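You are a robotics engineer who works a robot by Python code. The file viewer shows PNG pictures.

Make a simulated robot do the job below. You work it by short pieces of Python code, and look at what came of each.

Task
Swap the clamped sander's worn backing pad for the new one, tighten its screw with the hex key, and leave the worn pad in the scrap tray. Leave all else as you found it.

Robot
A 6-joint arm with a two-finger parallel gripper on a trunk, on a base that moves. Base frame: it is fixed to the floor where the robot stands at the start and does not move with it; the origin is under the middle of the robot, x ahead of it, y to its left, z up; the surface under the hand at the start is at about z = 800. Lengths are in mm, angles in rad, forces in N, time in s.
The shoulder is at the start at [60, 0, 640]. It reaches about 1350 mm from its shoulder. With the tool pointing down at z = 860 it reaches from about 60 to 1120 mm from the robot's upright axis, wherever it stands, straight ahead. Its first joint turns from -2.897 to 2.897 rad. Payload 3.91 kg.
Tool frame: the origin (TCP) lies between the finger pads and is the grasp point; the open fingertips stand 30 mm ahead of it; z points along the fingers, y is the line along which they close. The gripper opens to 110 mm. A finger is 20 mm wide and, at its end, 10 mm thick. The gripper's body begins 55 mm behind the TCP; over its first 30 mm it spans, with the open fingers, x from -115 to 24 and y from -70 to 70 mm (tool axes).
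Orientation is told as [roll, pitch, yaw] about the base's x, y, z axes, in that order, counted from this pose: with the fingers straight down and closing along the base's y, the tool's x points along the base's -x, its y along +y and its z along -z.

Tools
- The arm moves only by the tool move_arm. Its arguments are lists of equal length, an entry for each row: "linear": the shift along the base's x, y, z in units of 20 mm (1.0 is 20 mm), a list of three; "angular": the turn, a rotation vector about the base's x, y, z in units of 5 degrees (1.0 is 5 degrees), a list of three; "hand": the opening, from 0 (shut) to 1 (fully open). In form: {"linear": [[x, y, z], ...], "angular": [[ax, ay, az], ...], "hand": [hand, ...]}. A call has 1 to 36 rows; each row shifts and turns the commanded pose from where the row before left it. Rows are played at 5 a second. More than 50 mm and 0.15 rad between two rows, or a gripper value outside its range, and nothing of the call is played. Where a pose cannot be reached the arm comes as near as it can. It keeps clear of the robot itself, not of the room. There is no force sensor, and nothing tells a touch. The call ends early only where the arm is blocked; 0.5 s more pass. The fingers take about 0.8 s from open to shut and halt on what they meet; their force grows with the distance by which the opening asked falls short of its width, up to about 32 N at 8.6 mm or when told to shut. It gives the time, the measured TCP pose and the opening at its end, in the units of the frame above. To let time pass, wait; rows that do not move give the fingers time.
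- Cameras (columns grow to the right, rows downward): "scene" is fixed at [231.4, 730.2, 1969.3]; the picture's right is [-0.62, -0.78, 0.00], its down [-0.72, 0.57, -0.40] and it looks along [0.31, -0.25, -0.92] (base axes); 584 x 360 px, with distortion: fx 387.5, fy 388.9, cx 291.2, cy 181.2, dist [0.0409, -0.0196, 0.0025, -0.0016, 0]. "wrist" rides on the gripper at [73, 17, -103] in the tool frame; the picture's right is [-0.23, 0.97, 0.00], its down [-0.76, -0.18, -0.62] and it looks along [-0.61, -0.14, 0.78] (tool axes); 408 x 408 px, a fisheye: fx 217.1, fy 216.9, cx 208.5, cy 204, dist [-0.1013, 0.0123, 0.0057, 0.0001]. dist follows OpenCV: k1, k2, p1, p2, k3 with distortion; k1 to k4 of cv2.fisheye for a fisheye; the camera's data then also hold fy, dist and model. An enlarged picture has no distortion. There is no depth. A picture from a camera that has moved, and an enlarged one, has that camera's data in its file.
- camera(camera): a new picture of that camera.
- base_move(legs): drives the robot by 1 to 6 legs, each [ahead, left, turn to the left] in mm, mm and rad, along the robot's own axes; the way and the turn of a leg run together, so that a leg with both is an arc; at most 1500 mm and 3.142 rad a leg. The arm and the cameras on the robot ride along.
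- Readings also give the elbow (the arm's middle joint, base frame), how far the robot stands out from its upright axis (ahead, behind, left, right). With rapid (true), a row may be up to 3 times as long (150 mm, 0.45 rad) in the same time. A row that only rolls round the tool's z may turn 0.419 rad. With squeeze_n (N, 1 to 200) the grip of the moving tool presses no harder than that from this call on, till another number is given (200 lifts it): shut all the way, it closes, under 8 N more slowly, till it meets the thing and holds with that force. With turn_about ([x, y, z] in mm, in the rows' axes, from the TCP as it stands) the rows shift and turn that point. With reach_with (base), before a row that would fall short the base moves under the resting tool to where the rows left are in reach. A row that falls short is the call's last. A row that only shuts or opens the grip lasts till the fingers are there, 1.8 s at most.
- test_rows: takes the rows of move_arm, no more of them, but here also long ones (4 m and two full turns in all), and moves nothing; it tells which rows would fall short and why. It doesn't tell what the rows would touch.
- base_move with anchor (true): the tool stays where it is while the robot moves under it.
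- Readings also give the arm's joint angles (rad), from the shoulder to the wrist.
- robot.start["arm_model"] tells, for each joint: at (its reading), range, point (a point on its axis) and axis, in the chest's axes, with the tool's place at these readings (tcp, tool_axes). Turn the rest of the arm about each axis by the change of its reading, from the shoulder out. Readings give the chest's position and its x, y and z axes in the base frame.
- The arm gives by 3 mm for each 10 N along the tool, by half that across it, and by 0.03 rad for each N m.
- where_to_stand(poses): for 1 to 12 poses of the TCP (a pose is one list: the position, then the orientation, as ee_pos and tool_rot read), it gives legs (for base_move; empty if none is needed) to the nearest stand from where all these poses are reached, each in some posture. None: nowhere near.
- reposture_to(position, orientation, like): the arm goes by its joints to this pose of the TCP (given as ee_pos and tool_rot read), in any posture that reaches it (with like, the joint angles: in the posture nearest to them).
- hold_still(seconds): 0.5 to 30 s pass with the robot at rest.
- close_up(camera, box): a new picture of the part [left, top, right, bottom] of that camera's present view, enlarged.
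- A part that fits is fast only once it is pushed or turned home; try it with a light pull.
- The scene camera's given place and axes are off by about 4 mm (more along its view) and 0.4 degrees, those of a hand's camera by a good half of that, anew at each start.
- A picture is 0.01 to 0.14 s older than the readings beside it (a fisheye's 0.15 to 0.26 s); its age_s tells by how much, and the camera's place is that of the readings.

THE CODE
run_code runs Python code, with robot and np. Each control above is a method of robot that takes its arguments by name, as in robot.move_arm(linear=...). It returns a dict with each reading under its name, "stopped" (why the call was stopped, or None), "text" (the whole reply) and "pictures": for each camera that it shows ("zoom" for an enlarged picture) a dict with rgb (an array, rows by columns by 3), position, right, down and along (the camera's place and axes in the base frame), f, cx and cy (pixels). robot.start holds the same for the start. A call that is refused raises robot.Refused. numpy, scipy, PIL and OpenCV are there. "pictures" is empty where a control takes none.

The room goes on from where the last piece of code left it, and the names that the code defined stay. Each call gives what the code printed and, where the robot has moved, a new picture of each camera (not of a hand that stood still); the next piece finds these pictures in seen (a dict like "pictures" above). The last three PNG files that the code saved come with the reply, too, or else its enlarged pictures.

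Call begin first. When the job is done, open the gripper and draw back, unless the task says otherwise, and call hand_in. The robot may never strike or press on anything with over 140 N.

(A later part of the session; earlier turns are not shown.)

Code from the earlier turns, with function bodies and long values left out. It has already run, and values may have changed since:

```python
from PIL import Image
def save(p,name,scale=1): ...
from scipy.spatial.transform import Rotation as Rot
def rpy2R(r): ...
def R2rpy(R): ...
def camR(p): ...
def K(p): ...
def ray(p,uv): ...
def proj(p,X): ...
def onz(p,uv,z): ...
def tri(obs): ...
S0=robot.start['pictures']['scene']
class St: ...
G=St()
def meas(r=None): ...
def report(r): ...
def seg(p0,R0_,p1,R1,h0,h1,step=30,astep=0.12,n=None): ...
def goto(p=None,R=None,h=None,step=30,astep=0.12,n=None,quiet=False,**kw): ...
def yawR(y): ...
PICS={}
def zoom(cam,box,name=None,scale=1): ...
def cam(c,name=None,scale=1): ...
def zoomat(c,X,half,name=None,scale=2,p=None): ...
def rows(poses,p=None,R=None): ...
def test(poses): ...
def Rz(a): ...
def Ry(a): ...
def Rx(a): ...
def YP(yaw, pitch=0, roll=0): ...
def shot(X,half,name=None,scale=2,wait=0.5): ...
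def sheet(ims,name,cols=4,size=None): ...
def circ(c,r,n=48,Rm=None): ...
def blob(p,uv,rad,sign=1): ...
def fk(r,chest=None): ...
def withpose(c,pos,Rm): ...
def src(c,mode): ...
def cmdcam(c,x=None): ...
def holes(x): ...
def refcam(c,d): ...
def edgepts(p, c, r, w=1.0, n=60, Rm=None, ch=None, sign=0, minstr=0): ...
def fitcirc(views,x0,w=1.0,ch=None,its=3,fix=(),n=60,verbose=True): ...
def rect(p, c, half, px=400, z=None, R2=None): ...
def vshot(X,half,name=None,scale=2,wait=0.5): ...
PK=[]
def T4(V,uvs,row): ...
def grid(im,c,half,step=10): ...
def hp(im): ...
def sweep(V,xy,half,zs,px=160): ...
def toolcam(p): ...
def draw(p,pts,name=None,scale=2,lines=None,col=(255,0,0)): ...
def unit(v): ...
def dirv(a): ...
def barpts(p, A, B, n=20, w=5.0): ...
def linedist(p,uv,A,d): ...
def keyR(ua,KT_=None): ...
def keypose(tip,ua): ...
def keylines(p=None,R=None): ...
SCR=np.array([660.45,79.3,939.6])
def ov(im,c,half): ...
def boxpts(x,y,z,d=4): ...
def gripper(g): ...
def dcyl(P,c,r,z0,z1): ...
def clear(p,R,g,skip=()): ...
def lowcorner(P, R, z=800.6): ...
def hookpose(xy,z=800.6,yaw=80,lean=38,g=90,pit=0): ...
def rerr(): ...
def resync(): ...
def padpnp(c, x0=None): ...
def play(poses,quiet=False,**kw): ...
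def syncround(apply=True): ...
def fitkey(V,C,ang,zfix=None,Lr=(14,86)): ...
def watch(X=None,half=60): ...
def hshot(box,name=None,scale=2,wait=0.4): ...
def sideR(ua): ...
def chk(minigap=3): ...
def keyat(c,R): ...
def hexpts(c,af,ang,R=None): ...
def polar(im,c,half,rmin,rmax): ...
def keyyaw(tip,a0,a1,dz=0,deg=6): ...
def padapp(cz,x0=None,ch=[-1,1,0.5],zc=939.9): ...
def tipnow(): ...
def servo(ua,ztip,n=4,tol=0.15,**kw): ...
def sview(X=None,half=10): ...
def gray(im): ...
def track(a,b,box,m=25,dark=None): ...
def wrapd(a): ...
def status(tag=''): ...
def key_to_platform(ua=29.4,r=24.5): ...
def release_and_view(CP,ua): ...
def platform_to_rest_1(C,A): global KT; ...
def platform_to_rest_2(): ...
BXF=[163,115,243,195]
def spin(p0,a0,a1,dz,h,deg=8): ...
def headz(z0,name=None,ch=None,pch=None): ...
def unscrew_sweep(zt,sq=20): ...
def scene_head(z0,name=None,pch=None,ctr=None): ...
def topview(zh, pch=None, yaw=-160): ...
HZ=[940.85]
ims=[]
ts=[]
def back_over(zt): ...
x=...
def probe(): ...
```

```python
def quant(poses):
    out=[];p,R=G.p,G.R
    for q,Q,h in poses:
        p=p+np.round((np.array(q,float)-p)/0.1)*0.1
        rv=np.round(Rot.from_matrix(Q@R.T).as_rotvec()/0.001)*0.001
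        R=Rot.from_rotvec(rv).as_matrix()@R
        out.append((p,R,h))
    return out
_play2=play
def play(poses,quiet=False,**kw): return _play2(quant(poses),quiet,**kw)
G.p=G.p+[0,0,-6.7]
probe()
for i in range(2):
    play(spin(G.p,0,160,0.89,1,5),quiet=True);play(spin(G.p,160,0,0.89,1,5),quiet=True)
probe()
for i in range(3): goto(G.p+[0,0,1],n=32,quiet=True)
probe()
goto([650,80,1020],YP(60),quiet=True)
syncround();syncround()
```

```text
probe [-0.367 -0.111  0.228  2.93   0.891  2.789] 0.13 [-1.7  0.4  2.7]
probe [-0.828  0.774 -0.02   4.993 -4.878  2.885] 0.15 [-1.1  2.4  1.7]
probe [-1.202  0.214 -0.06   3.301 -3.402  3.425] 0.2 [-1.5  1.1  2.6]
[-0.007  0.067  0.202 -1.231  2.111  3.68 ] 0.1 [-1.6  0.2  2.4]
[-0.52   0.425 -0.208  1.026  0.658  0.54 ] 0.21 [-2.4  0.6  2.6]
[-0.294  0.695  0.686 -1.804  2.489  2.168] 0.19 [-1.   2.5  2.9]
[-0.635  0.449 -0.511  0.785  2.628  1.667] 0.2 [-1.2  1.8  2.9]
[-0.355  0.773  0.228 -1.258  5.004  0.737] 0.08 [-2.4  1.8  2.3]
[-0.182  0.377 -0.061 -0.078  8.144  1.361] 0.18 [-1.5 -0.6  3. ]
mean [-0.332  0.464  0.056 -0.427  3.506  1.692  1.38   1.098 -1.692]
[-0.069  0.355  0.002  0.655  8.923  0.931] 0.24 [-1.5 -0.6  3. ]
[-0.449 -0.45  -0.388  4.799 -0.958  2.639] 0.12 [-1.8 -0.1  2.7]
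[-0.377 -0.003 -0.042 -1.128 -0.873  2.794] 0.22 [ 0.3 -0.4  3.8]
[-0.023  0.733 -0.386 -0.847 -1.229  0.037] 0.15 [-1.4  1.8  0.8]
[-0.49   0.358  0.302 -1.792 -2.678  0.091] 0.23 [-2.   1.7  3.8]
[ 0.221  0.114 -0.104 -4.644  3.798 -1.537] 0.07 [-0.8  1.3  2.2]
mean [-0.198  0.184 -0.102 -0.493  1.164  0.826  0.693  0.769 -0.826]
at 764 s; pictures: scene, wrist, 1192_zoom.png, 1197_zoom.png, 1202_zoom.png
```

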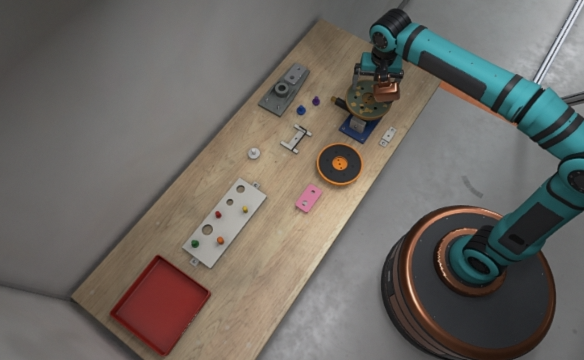

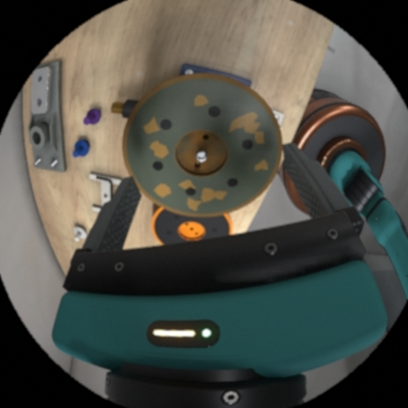

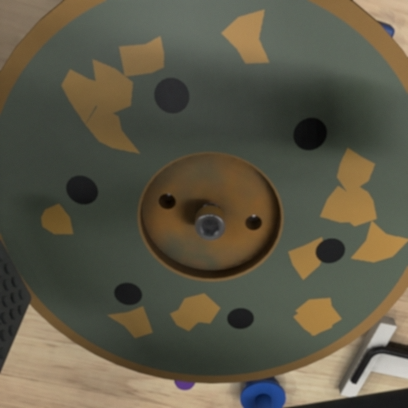

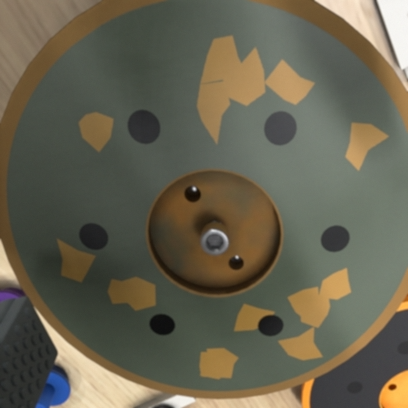

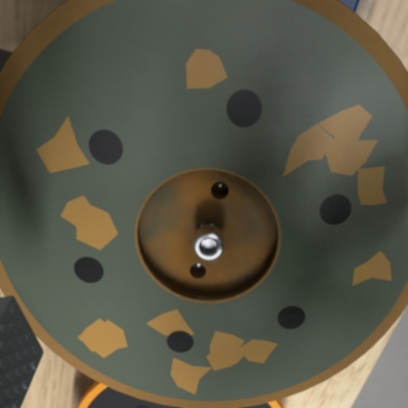

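```python
PARK=np.array([560.2,48.5,807.5])
def mind(d): return min([v for k in d.values() for kk,v in k.items() if kk!='table']+[25])
for pit in (0,10,15,20,25,30,-10,-15,-20,-25):
    row=[]
    for yaw in range(-150,181,15):
        R=YP(yaw,pit);p=PARK+[0,0,4]-R@[0,0,30];row.append(int(mind(clear(p,R,16))))
    print(pit,row)
print(list(range(-150,181,15)))
```

```text
0 [-6, -6, -6, -6, -7, -6, -6, -7, -15, -15, -15, -15, -15, -15, -15, -6, -7, -6, -6, -7, -6, -6, -6]
10 [-7, -7, -12, -15, -8, -8, -8, -8, -8, -8, -8, -8, -8, -8, -8, -8, -8, -8, -8, -14, -13, -8, -7]
15 [-15, -15, -15, -15, -7, -7, -7, -7, -7, -7, -7, -7, -7, -7, -7, -7, -7, -7, -7, -15, -15, -11, -14]
20 [-15, -15, -15, -15, -7, -7, -7, -7, -7, -7, -7, -7, -7, -7, -7, -7, -7, -7, -7, -15, -15, -15, -15]
25 [-15, -15, -15, -15, -8, -8, -7, -7, -7, -7, -7, -7, -7, -7, -7, -7, -7, -7, -8, -15, -15, -15, -15]
30 [-15, -15, -15, -15, -7, -7, -7, -7, -7, -7, -6, -6, -6, -7, -7, -7, -7, -7, -7, -15, -15, -15, -15]
-10 [-5, -6, -6, -8, -8, -8, -8, -14, -14, -15, -15, -15, -15, -15, -15, -15, -8, -8, -8, -8, -4, -4, -5]
-15 [-1, -3, -4, -4, -7, -7, -7, -15, -15, -16, -17, -17, -17, -16, -16, -15, -7, -7, -7, -7, 3, 0, 0]
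-20 [3, 0, -2, -3, -7, -7, -7, -15, -15, -20, -24, -25, -25, -21, -15, -15, -7, -7, -7, 0, 8, 5, 4]
-25 [10, 6, 1, -1, -3, -7, -8, -15, -15, -27, -32, -32, -32, -28, -18, -15, -8, -8, -5, 7, 14, 12, 11]
[-150, -135, -120, -105, -90, -75, -60, -45, -30, -15, 0, 15, 30, 45, 60, 75, 90, 105, 120, 135, 150, 165, 180]
at 764 s; pictures: none, as the robot has not moved
```

```python
RPK=YP(155,-25)
def tipto(X,R): return np.array(X,float)-R@[0,0,30],R
for zz in (990,900,860,830,811): print(zz,clear(*tipto([*PARK[:2],zz],RPK),30))
test([tipto([540,45,1000],RPK)+(0.3,),tipto([*PARK[:2],811],RPK)+(.3,),tipto([*SCR[:2],1000],RPK)+(.3,),tipto([*SCR[:2],939],RPK)+(.3,)])
goto(*tipto([555,47,1000],RPK),h=30/110,quiet=True)
PV=[]
goto(*tipto([*PARK[:2],900],RPK),step=15,quiet=True)
for X,R_ in [([*PARK[:2],830],RPK),([535,40,835],RPK),([545,75,835],RPK),([545,40,835],YP(155,-38)),([555,48,830],RPK)]:
    print(clear(*tipto(X,R_),30))
    goto(*tipto(X,R_),step=15,quiet=True);PV.append(vshot(PARK,42))
sheet([v['rgb'] for v in PV],'a.png',3,(540,540))
zoomat('scene',PARK+[0,0,30],30,'b',2,S0)
```

```text
990 {}
900 {'finger': {'sanderpad': 12.8}}
860 {'body': {'sanderpad': 19.4}}
830 {'body': {'sanderpad': 19.3}}
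811 {'finger': {'table': 6.5}, 'cam': {'sanderpad': 13.0}}
every row is in reach
{'body': {'sanderpad': 19.3}}
{}
{}
{}
{'body': {'sanderpad': 23.9}}
at 777 s; pictures: scene, wrist, a.png, b.png
```

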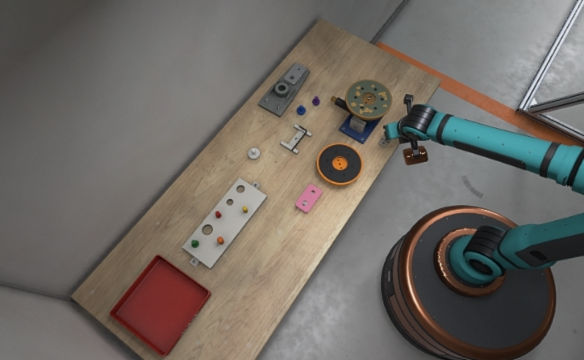

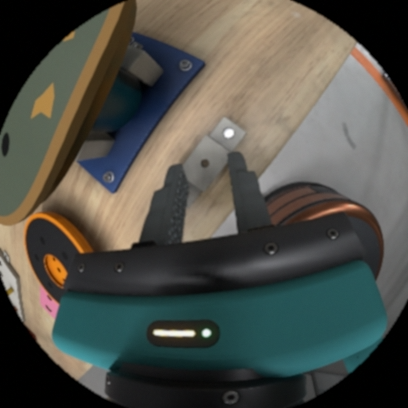

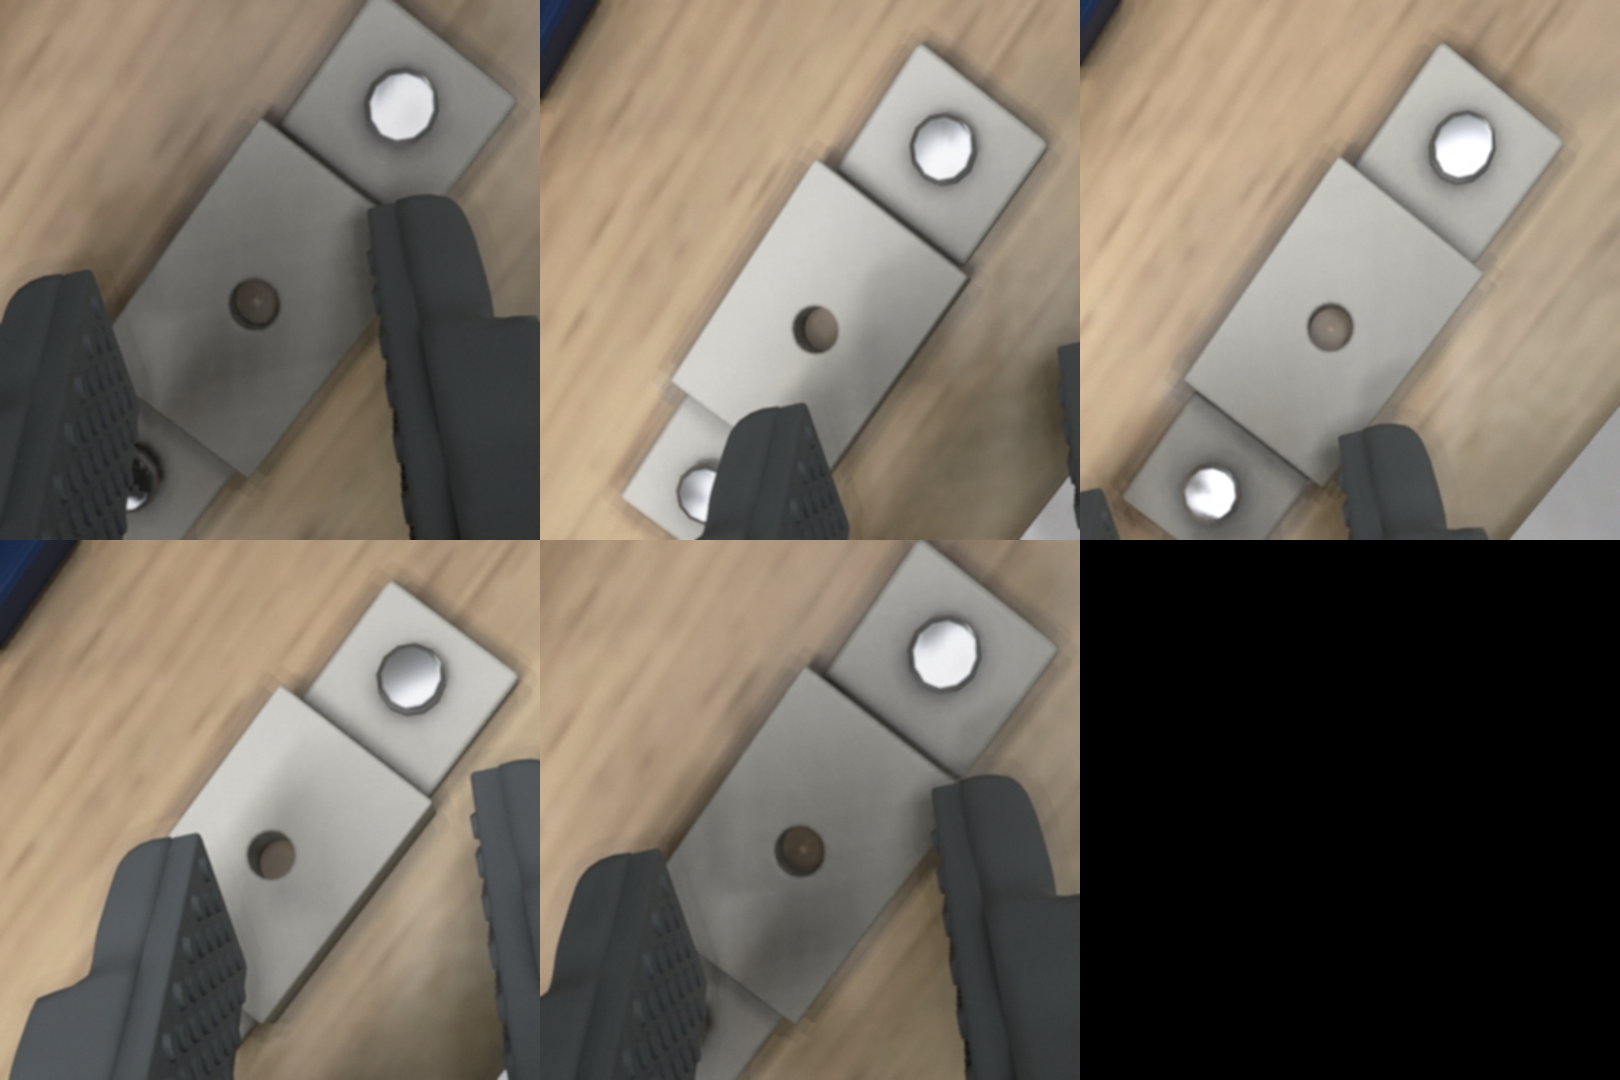

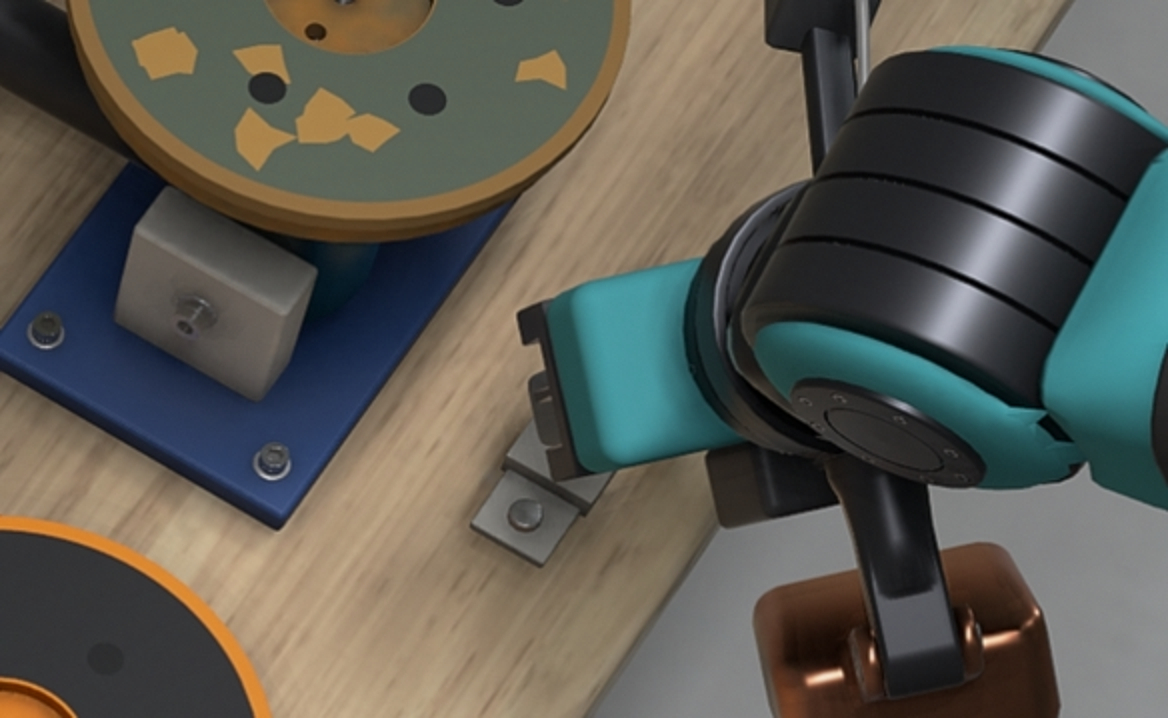

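```python
k=408/540
def P5(uvs): return [(PV[i],(np.array(u)-[540*(i%3),540*(i//3)])*k) for i,u in enumerate(uvs) if u is not None]
X,e=tri(P5([(254,304),(816,329),(1330,327),(271,855),(800,851)]));print(X,e)
xp=fitcirc(PV,[*X,3.3],1.0,ch=[1,1,1])
print('with far views');fitcirc(PV+PK,xp,1.2,ch=[1,1,1])
X,e=tri(P5([(402,106),(944,148),(1464,146),(411,678),(945,654)]));print(X,e)
print('corner',tri(P5([(262,119),(816,160),(1340,157),(280,686),(806,667)])))
w4=PICS['w4park'];print('side view',tri([(cmdcam(dict(w4,cmdp=np.array([660,300,960.]),cmdR=YP(-85,55))),(229.5,218.5))]+P5([(254,304),(816,329),(1330,327),(271,855),(800,851)])))
for v in PV:
    a=fitcirc([v],[*xp[:2],807.5,3.3],1.0,ch=[1,1,1],fix=(2,),verbose=False);b=fitcirc([v],[*X[:2],805.5,4.5],1.2,ch=[1,1,1],fix=(2,),verbose=False);print(a,b,b-a)
```

```text
[559.172  49.754 807.611] [0.81  0.316 0.447 0.519 0.199]
[559.311  49.716 807.392   3.419] inl 0.46 300
with far views
[559.108  49.411 810.018   3.426] inl 0.38 481
[567.937  19.286 805.441] [0.832 0.291 0.564 0.545 0.233]
corner (array([577.391,  34.755, 808.744]), array([0.662, 0.367, 0.46 , 0.462, 0.206]))
side view (array([559.706,  49.677, 806.979]), array([2.468, 0.934, 0.792, 0.599, 0.73 , 0.357]))
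[559.534  50.527 807.5     3.44 ] [568.334  20.214 805.5     4.882] [  8.8   -30.312  -2.      1.442]
[559.032  50.12  807.5     3.473] [567.689  19.645 805.5     4.921] [  8.657 -30.475  -2.      1.448]
[559.217  49.344 807.5     3.521] [568.019  19.148 805.5     4.967] [  8.802 -30.196  -2.      1.447]
[558.951  49.361 807.5     3.481] [567.44   18.943 805.5     5.045] [  8.489 -30.418  -2.      1.564]
[559.434  49.738 807.5     3.413] [568.245  19.443 805.5     4.863] [  8.812 -30.295  -2.      1.45 ]
at 777 s; pictures: none, as the robot has not moved
```

```python
PARK=np.array([559.3,49.8,807.4]);PBOLT=np.array([8.72,-30.33,-1.9])
goto(*tipto([548,45,900],RPK),step=15,quiet=True);goto(*tipto([548,45,985],RPK),step=20,quiet=True)
HC=SCR+[-0.2,-0.5,0]
off=-dirv(155)*2.5
goto(*tipto([*(HC+off)[:2],975],RPK),h=17/110,quiet=True);goto(*tipto([*(HC+off)[:2],950],RPK),step=8,quiet=True)
cz=cmdcam(hshot(BXF));x=padapp(cz);print(x);a=draw(cz,[x[:3]],None,2,lines=[circ([*x[:2],944.5],4.75)])
goto(*tipto([*(HC+off)[:2],939.8],RPK),step=3)
cz=cmdcam(hshot(BXF));x=padapp(cz);print(x);b=draw(cz,[x[:3]],None,2,lines=[circ([*x[:2],944.5],4.75)])
play([(G.p,G.R,0)]*5,squeeze_n=12)
cz=cmdcam(hshot(BXF));c=draw(cz,[x[:3]],None,2,lines=[circ([*x[:2],944.5],4.75)])
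ST=dict(c=G.R.T@(np.array([*x[:2],944.6])-G.p),a=G.R.T@[0,0,-1.])
goto(G.p+[0,0,3],step=1)
cz=cmdcam(hshot(BXF));x=padapp(cz);print(x);d=draw(cz,[x[:3]],None,2,lines=[circ(G.p+G.R@ST['c'],4.75)])
sheet([a,b,c,d],'a.png',2)
```

```text
[660.478  79.348 939.9    23.644]
t 784.3 pos [650.5, 84.6, 968.9] rot [0.006, 0.432, 2.708] gap 17.5 j [-0.232, -0.112, 0.0, 1.908, -0.314, 1.021, -2.353] stop None | err [-0.6  1.5  1.9]
[659.907  79.601 939.9    23.654]
t 786.6 pos [650.4, 85.0, 968.6] rot [0.004, 0.432, 2.708] gap 9.0 j [-0.232, -0.11, 0.0, 1.908, -0.312, 1.023, -2.354] stop None | err [-0.7  1.9  1.6]
t 788.1 pos [651.0, 84.1, 971.2] rot [0.007, 0.43, 2.708] gap 9.0 j [-0.232, -0.112, 0.0, 1.901, -0.312, 1.028, -2.356] stop None | err [-0.1  1.   1.2]
[660.086  79.436 939.9    23.71 ]
at 789 s; pictures: scene, wrist, a.png
```

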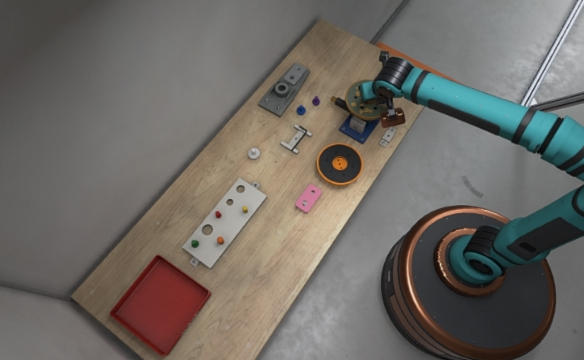

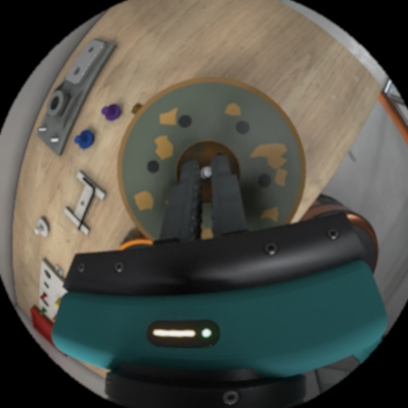

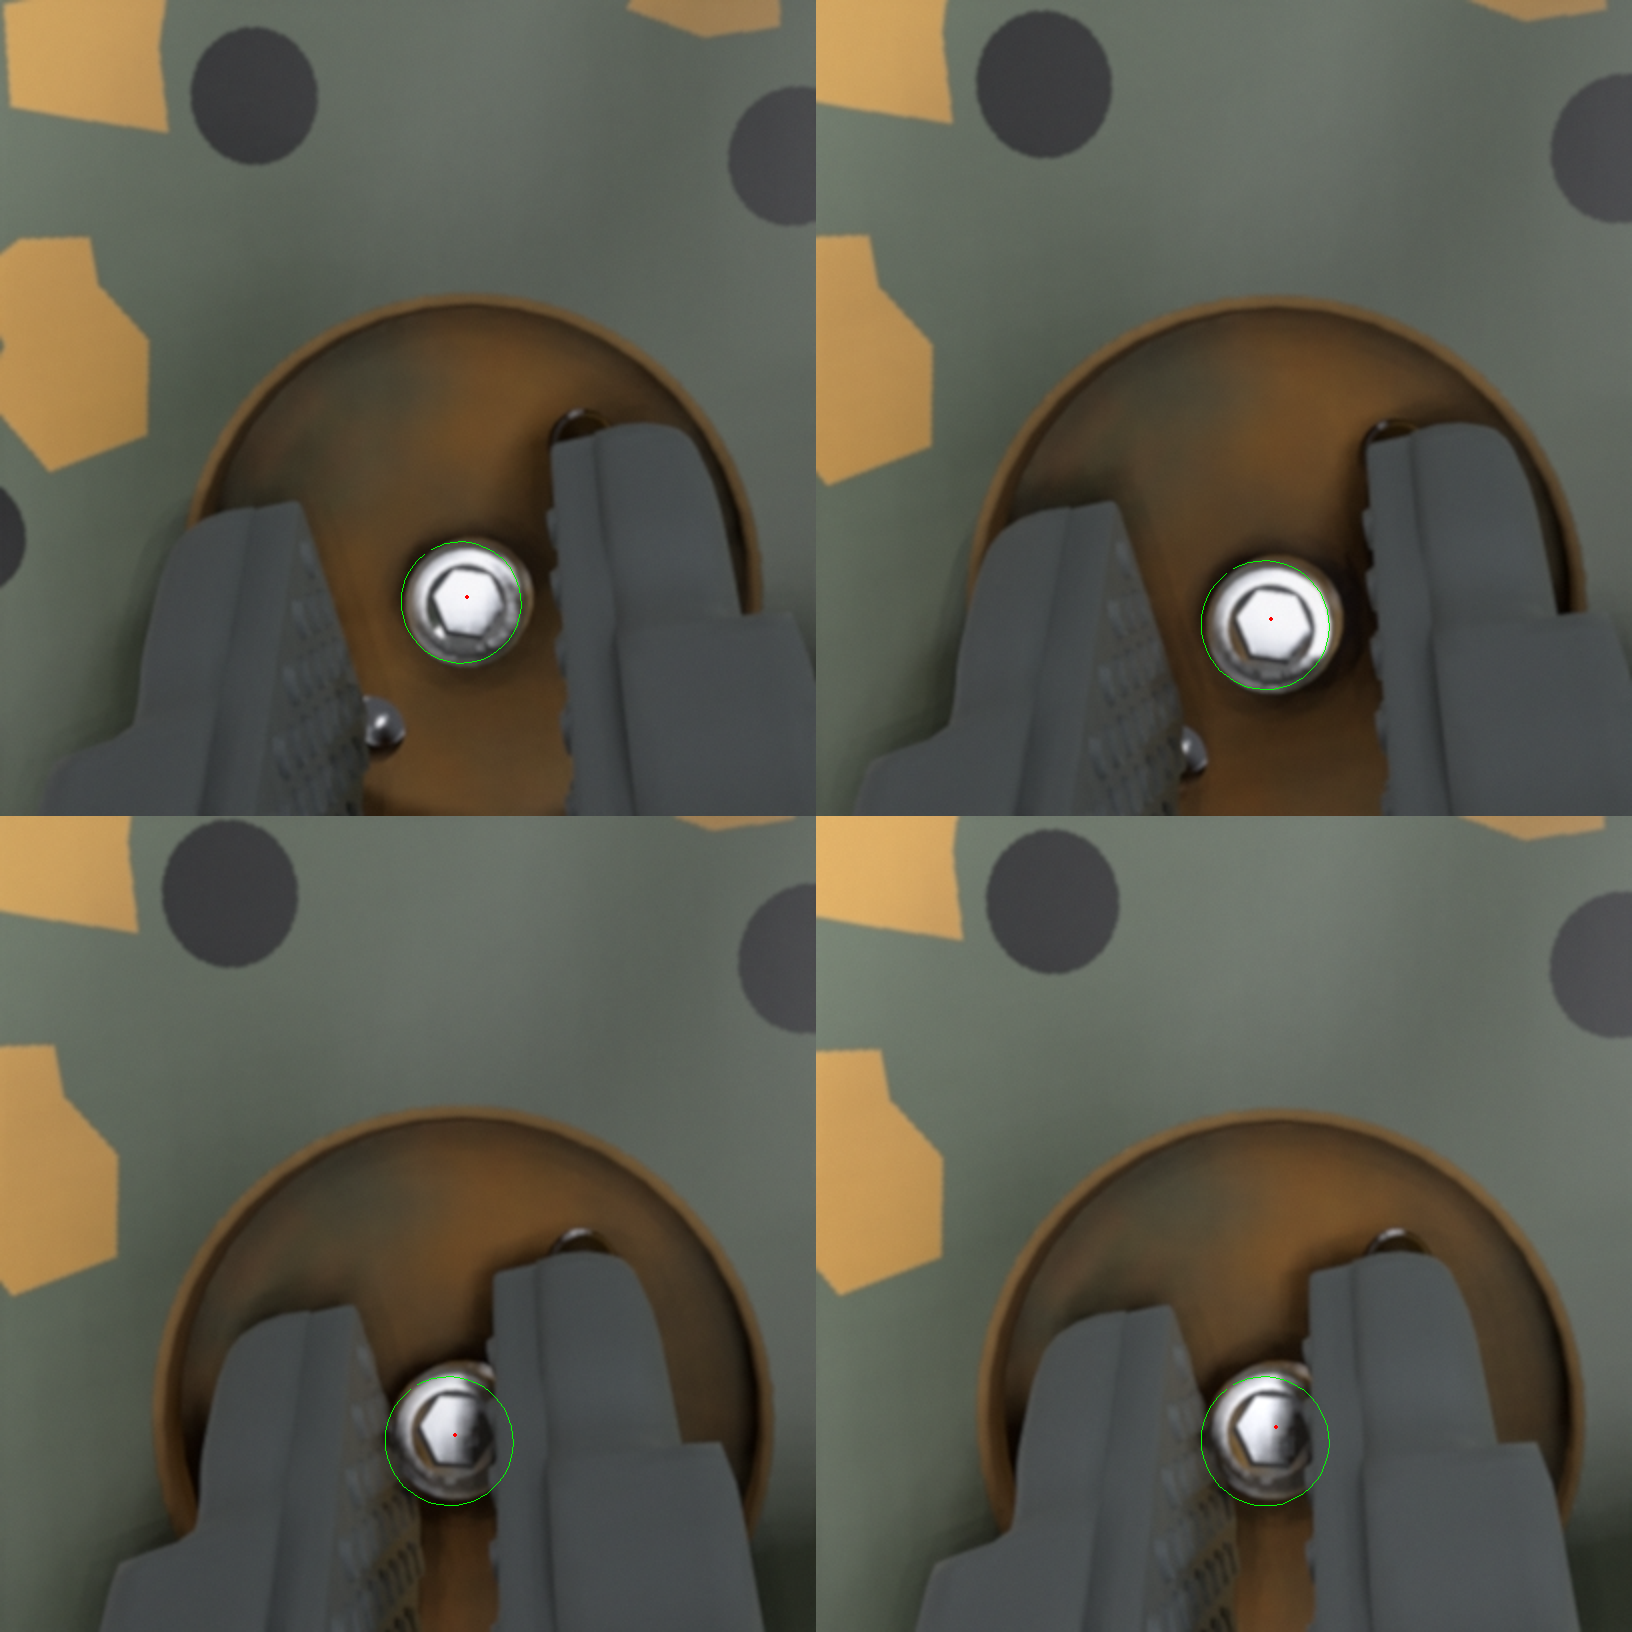

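```python
def headfit(cz,c0):
    return fitcirc([cz],[*c0,4.6],1.2,ch=[1,1,1],fix=(2,),verbose=False)
goto(G.p+[0,0,25],step=2,quiet=True);chk(7)
def screwat(X,R): return np.array(X,float)-R@ST['c'],R
def screwyaw(X,a0,a1,pit=-25,deg=5):
    n=max(1,int(np.ceil(abs(a1-a0)/deg)))
    return [screwat(X,YP(a0+(a1-a0)*t,pit))+(0,) for t in np.linspace(0,1,n+1)[1:]]
XS=G.p+G.R@ST['c'];ims=[];a0=155
test(screwyaw(XS,155,-57,deg=10))
for a1 in (-10,-57):
    play(screwyaw(XS,a0,a1));a0=a1;chk(7);G.last=robot.hold_still(seconds=.5)
    zs=zoomat('scene',XS-[0,0,8],10,None,1,S0);o=G.xs[:3]-[660.4,79.3,939.9]
    ims.append(draw(zs,[XS+o-[0,0,k] for k in (0,6,16,18,20,22)],None,2))
sheet(ims,'a.png',1)
```

```text
every row is in reach
t 798.7 pos [669.0, 79.4, 997.7] rot [0.003, 0.43, -0.169] gap 9.0 j [-0.093, 0.164, 0.0, 1.546, 0.115, 1.843, 0.271] stop None | err [-0.4  1.   2.7]
t 801.8 pos [666.3, 73.3, 996.5] rot [-0.001, 0.43, -0.994] gap 9.0 j [-0.002, 0.093, 0.0, 1.635, 0.358, 1.653, 0.979] stop None | err [0.7 1.4 1.5]
at 802 s; pictures: scene, wrist, a.png
```

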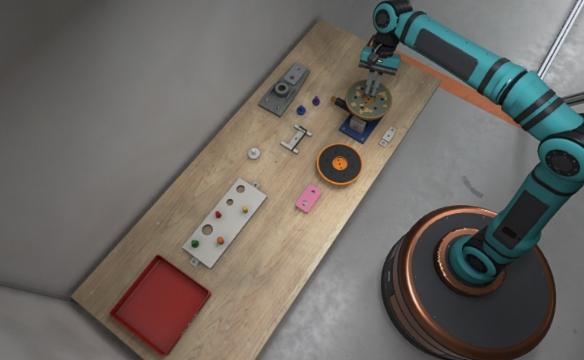

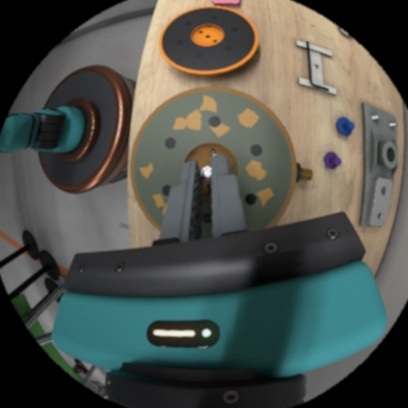

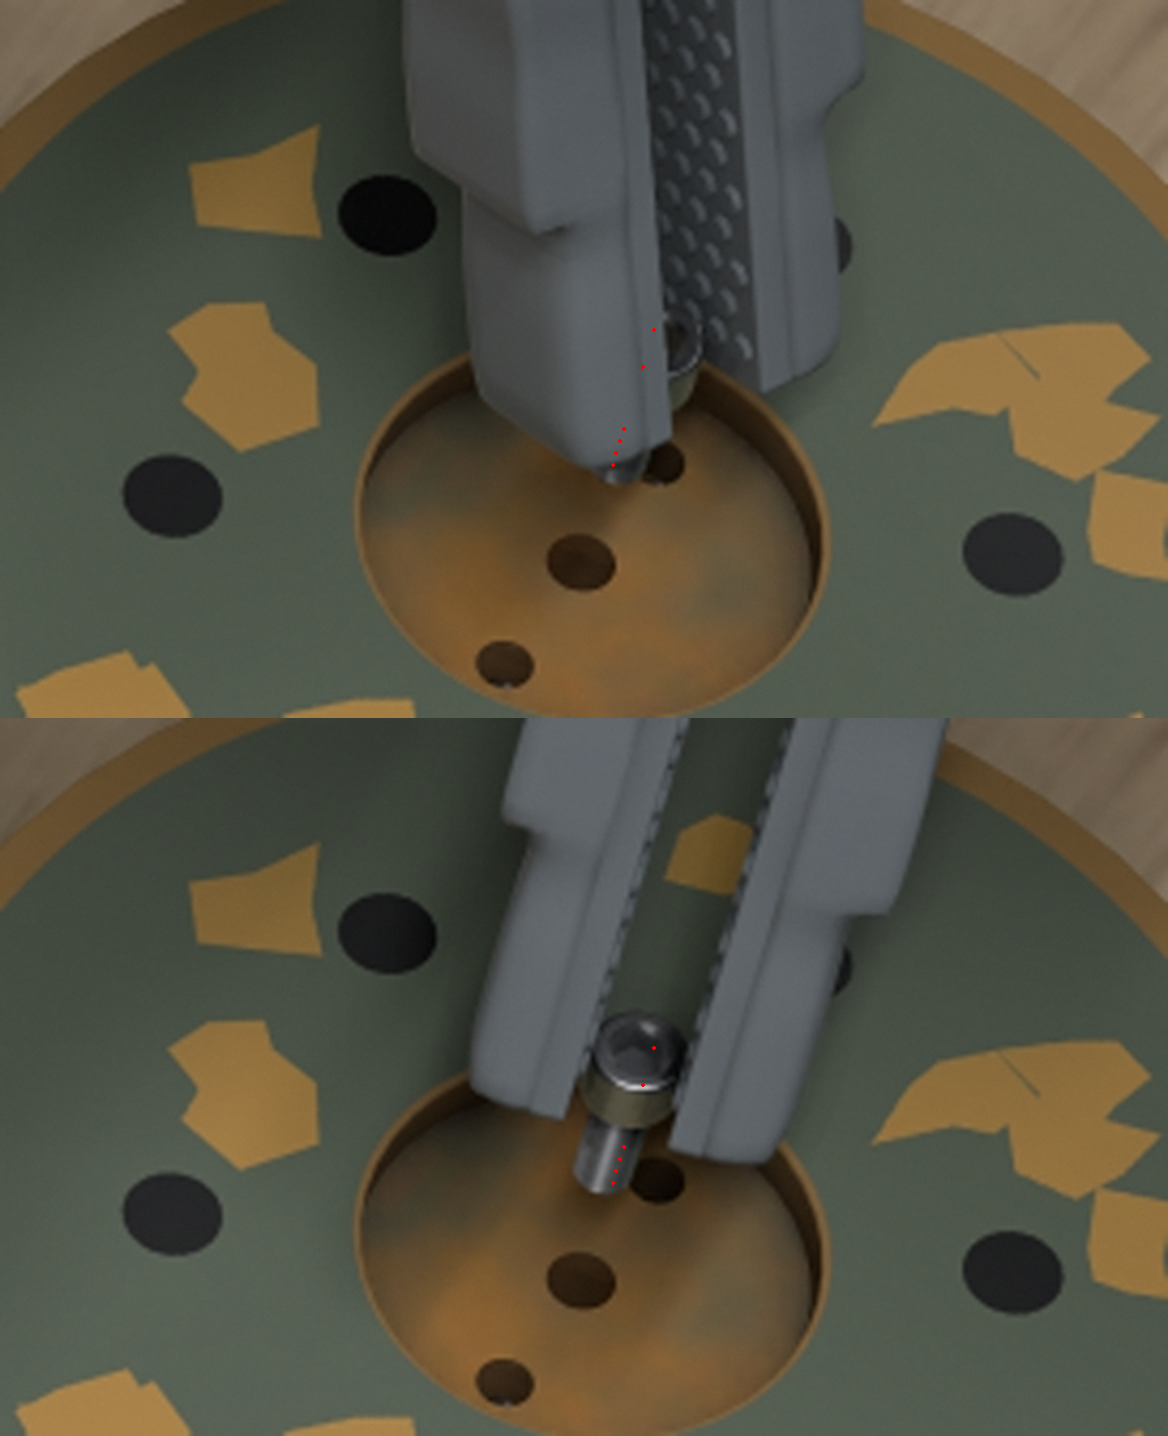

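```python
print(ST);ST['c'][1]+=0.65
play(screwyaw(XS,-57,155),quiet=True);chk(7)
def stip(): return G.p+G.R@(ST['c']+ST['a']*20)
def stipat(X,R=None):
    R=G.R if R is None else R;return np.array(X,float)-R@(ST['c']+ST['a']*20),R
goto(*stipat([545,45,960],RPK),step=10,quiet=True);chk(7)
goto(*stipat([548,46,880]),step=10,quiet=True);goto(*stipat([*PARK[:2],820]),step=10,quiet=True);goto(*stipat([*PARK[:2],810]),step=4,quiet=True);chk(7)
BXP=[168,105,258,195]
def parkapp():
    cz=cmdcam(hshot(BXP));b=PARK+PBOLT
    b=fitcirc([cz],[*b,4.9],1.5,ch=[1,1,1],fix=(2,3),verbose=False);b=fitcirc([cz],b,0.6,ch=[1,1,1],fix=(2,),verbose=False)
    h=b[:3]-PBOLT
    im=draw(cz,[h,stip()],None,2,lines=[circ(b[:3],b[3]),circ(h,3.45),circ(G.p+G.R@ST['c'],4.75)])
    print('bolt',b,'hole-tip',(h-stip()).round(2));return h,im
h,im=parkapp();Image.fromarray(im).save('a.png')
```

```text
{'c': array([-0.832, -0.527, 24.277]), 'a': array([-0.423, -0.   ,  0.906])}
bolt [568.484  19.646 805.5     4.853] hole-tip [ 0.43  0.16 -2.6 ]
at 821 s; pictures: scene, wrist, a.png
```

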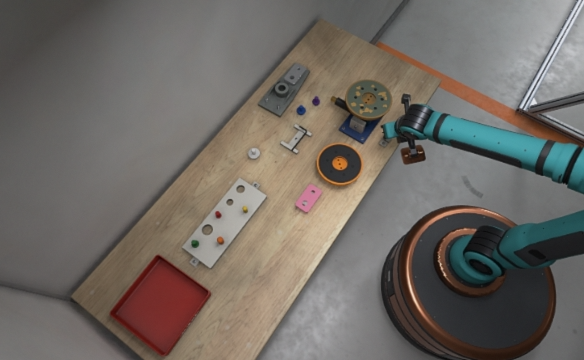

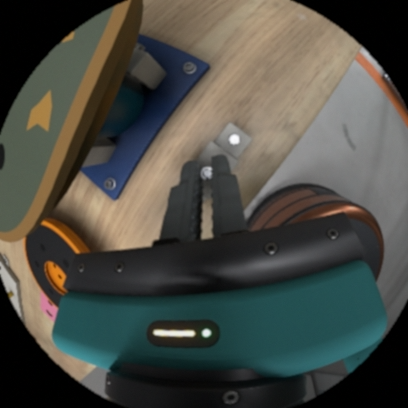

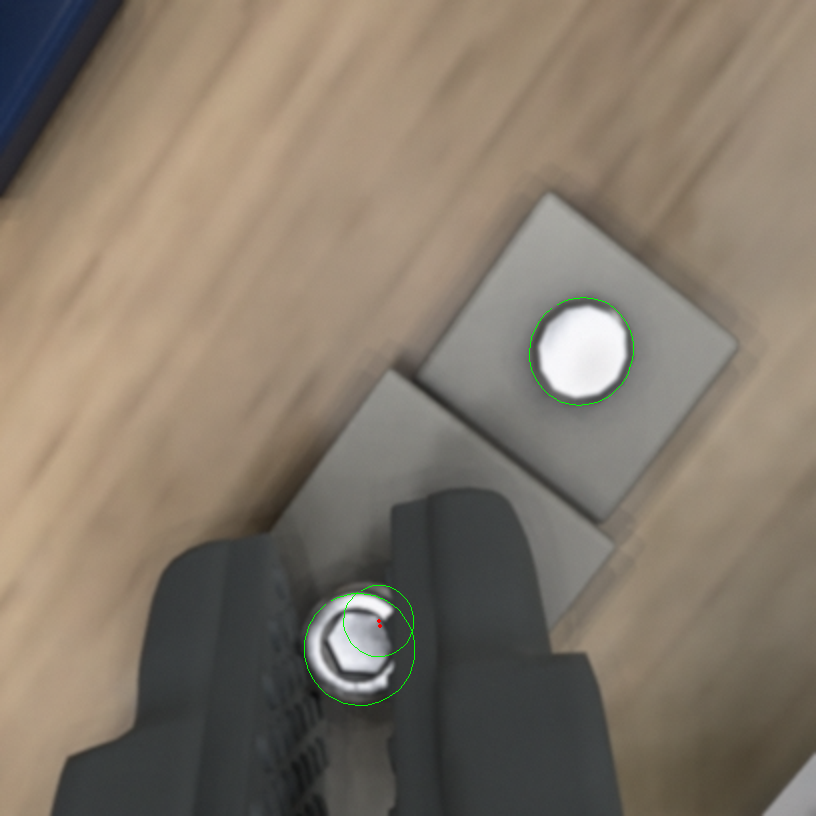

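```python
goto(*stipat(stip()+[0.3,0.2,-1.2]),quiet=True)
h,im=parkapp();ims=[im]
e=h-stip()
if np.linalg.norm(e[:2])>0.35:
    goto(*stipat(stip()+[e[0],e[1],0]),quiet=True);h,im=parkapp();ims=[im]
print('fk dz',fk(G.last)[0][2]-G.p[2])
for zt in (806.5,804.8):
    goto(*stipat([*stip()[:2],zt]),step=1,quiet=True);h,im=parkapp();ims.append(im);print(zt,'fk dz',fk(G.last)[0][2]-G.p[2],meas()[0]-G.p,G.last['finger_gap'])
sheet([i[250:750,250:750] for i in ims],'a.png',3)
```

```text
bolt [567.952  19.774 805.5     4.855] hole-tip [-0.4   0.09 -1.4 ]
bolt [568.109  19.866 805.5     4.864] hole-tip [ 0.16  0.08 -1.4 ]
fk dz 3.571219622890908
bolt [568.696  19.791 805.5     4.875] hole-tip [0.74 0.01 0.9 ]
806.5 fk dz 3.907877795181548 [-1.37   0.451  1.146] 9.0
bolt [568.378  19.692 805.5     4.846] hole-tip [ 0.43 -0.09  2.6 ]
804.8 fk dz 4.317387425550237 [-0.47   0.551  3.046] 9.0
at 825 s; pictures: scene, wrist, a.png
```

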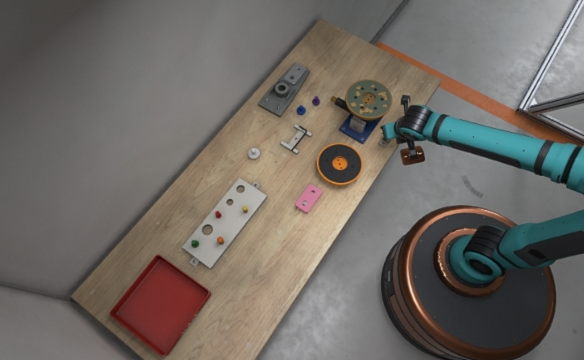

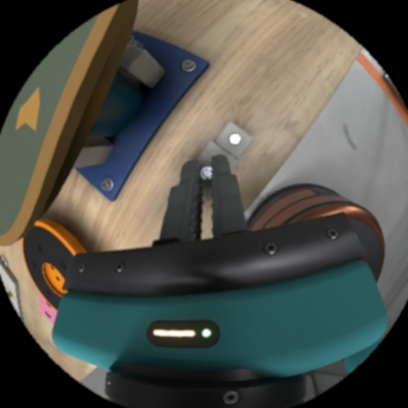

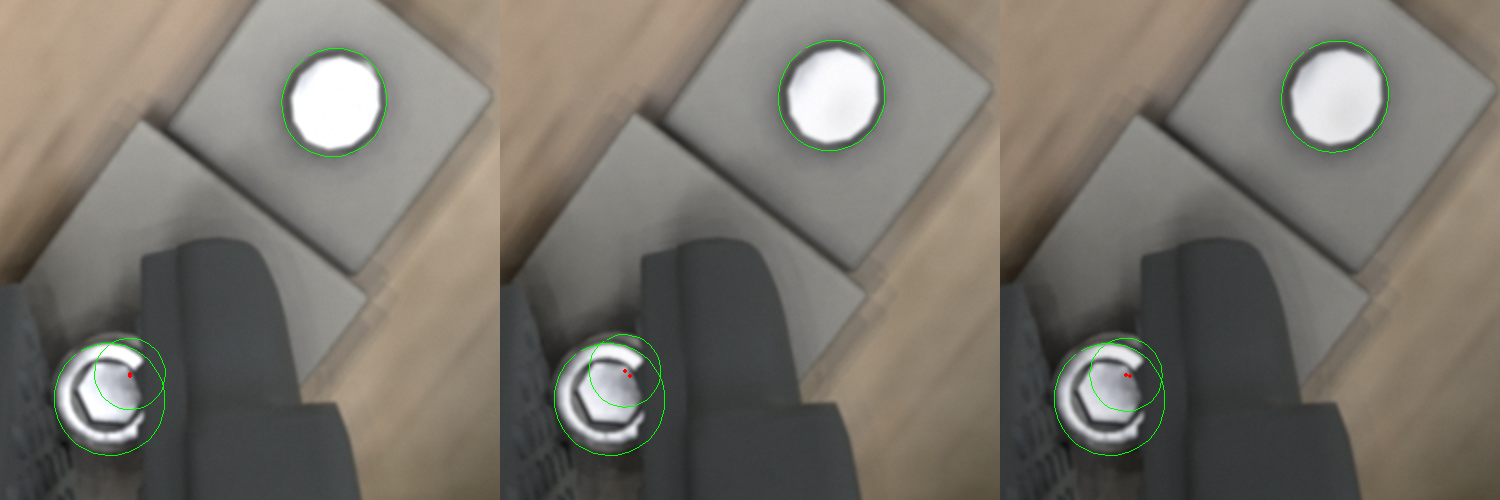

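```python
ims=[]
for zt in (803,801.3,799.8):
    goto(*stipat([*(stip()[:2]+[0.1,0]),zt]),step=1,quiet=True);h,im=parkapp();ims.append(im);dz=fk(G.last)[0][2]-G.p[2];print(zt,'fk dz',dz,meas()[0]-G.p,G.last['finger_gap'])
    if dz>6.0: break
sheet([i[250:750,250:750] for i in ims],'a.png',3)
```

```text
bolt [568.915  20.124 805.5     4.842] hole-tip [0.86 0.34 4.4 ]
803 fk dz 3.951652600309558 [-1.57   0.051  2.846] 9.0
bolt [568.102  19.938 805.5     4.874] hole-tip [-0.05  0.16  6.1 ]
801.3 fk dz 3.3393441151654315 [-0.07   0.651  2.046] 9.0
bolt [568.776  20.    805.5     4.849] hole-tip [0.52 0.22 7.6 ]
799.8 fk dz 4.408486504995494 [-2.27   0.651  1.946] 9.0
at 829 s; pictures: scene, wrist, a.png
```

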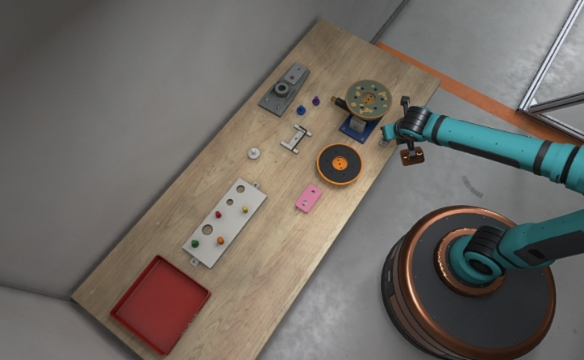

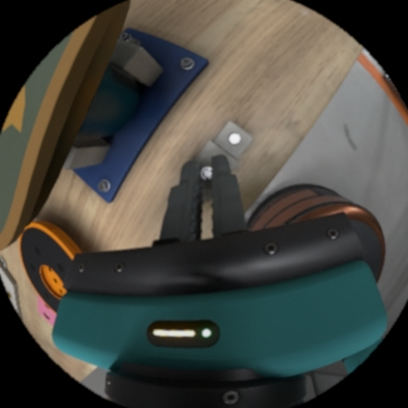

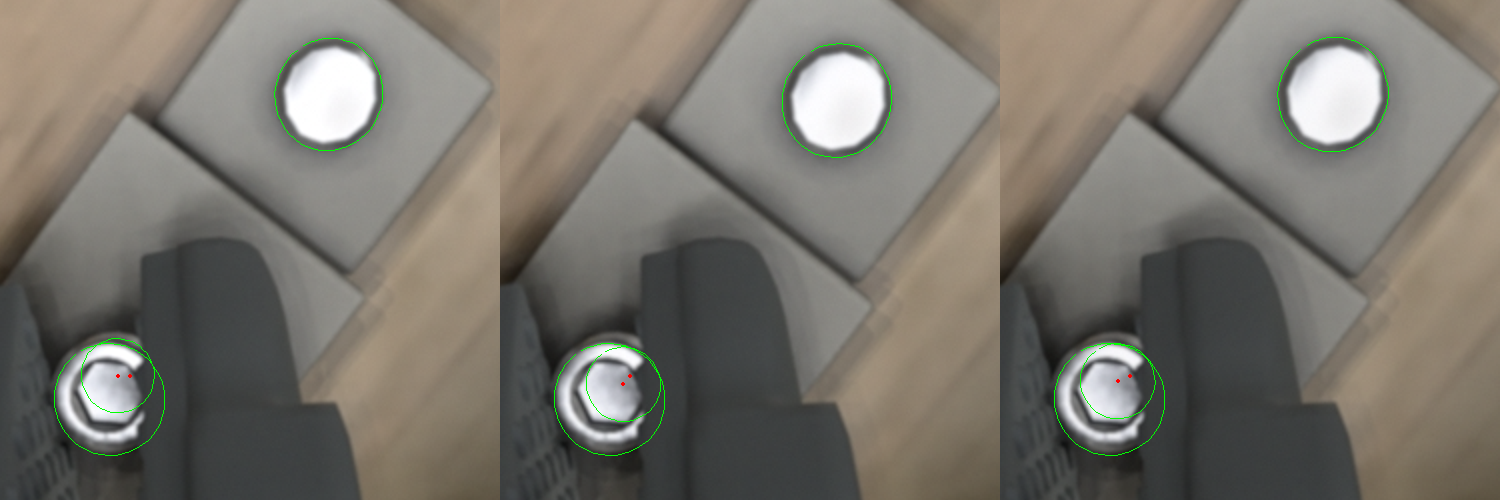

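```python
PPARK=G.p.copy();print(PPARK)
goto(h=17/110,n=1,quiet=True);G.last=robot.hold_still(seconds=.5)
goto(G.p+[0,0,14],step=4,quiet=True);h,im=parkapp();Image.fromarray(im).save('a.png')
goto(*tipto([548,45,900],RPK),step=15,quiet=True);goto(*tipto([545,45,990],RPK),step=20,quiet=True)
goto([560,300,1020],YP(154),h=1,quiet=True)
TV=[]
for p_,R_ in [([520,800,1000],YP(60)),([540,870,960],YP(154))]:
    goto(p_,R_,step=40,quiet=True);TV.append(vshot([557,935,810],100))
c=[557,935,828]
sheet([grid(rect(v,c,150,750),c,150,20) for v in TV],'b.png',2)
```

```text
[550.97   54.249 842.154]
bolt [568.175  19.866 805.5     4.842] hole-tip [-0.08  0.08 -6.4 ]
at 846 s; pictures: scene, wrist, a.png, b.png
```

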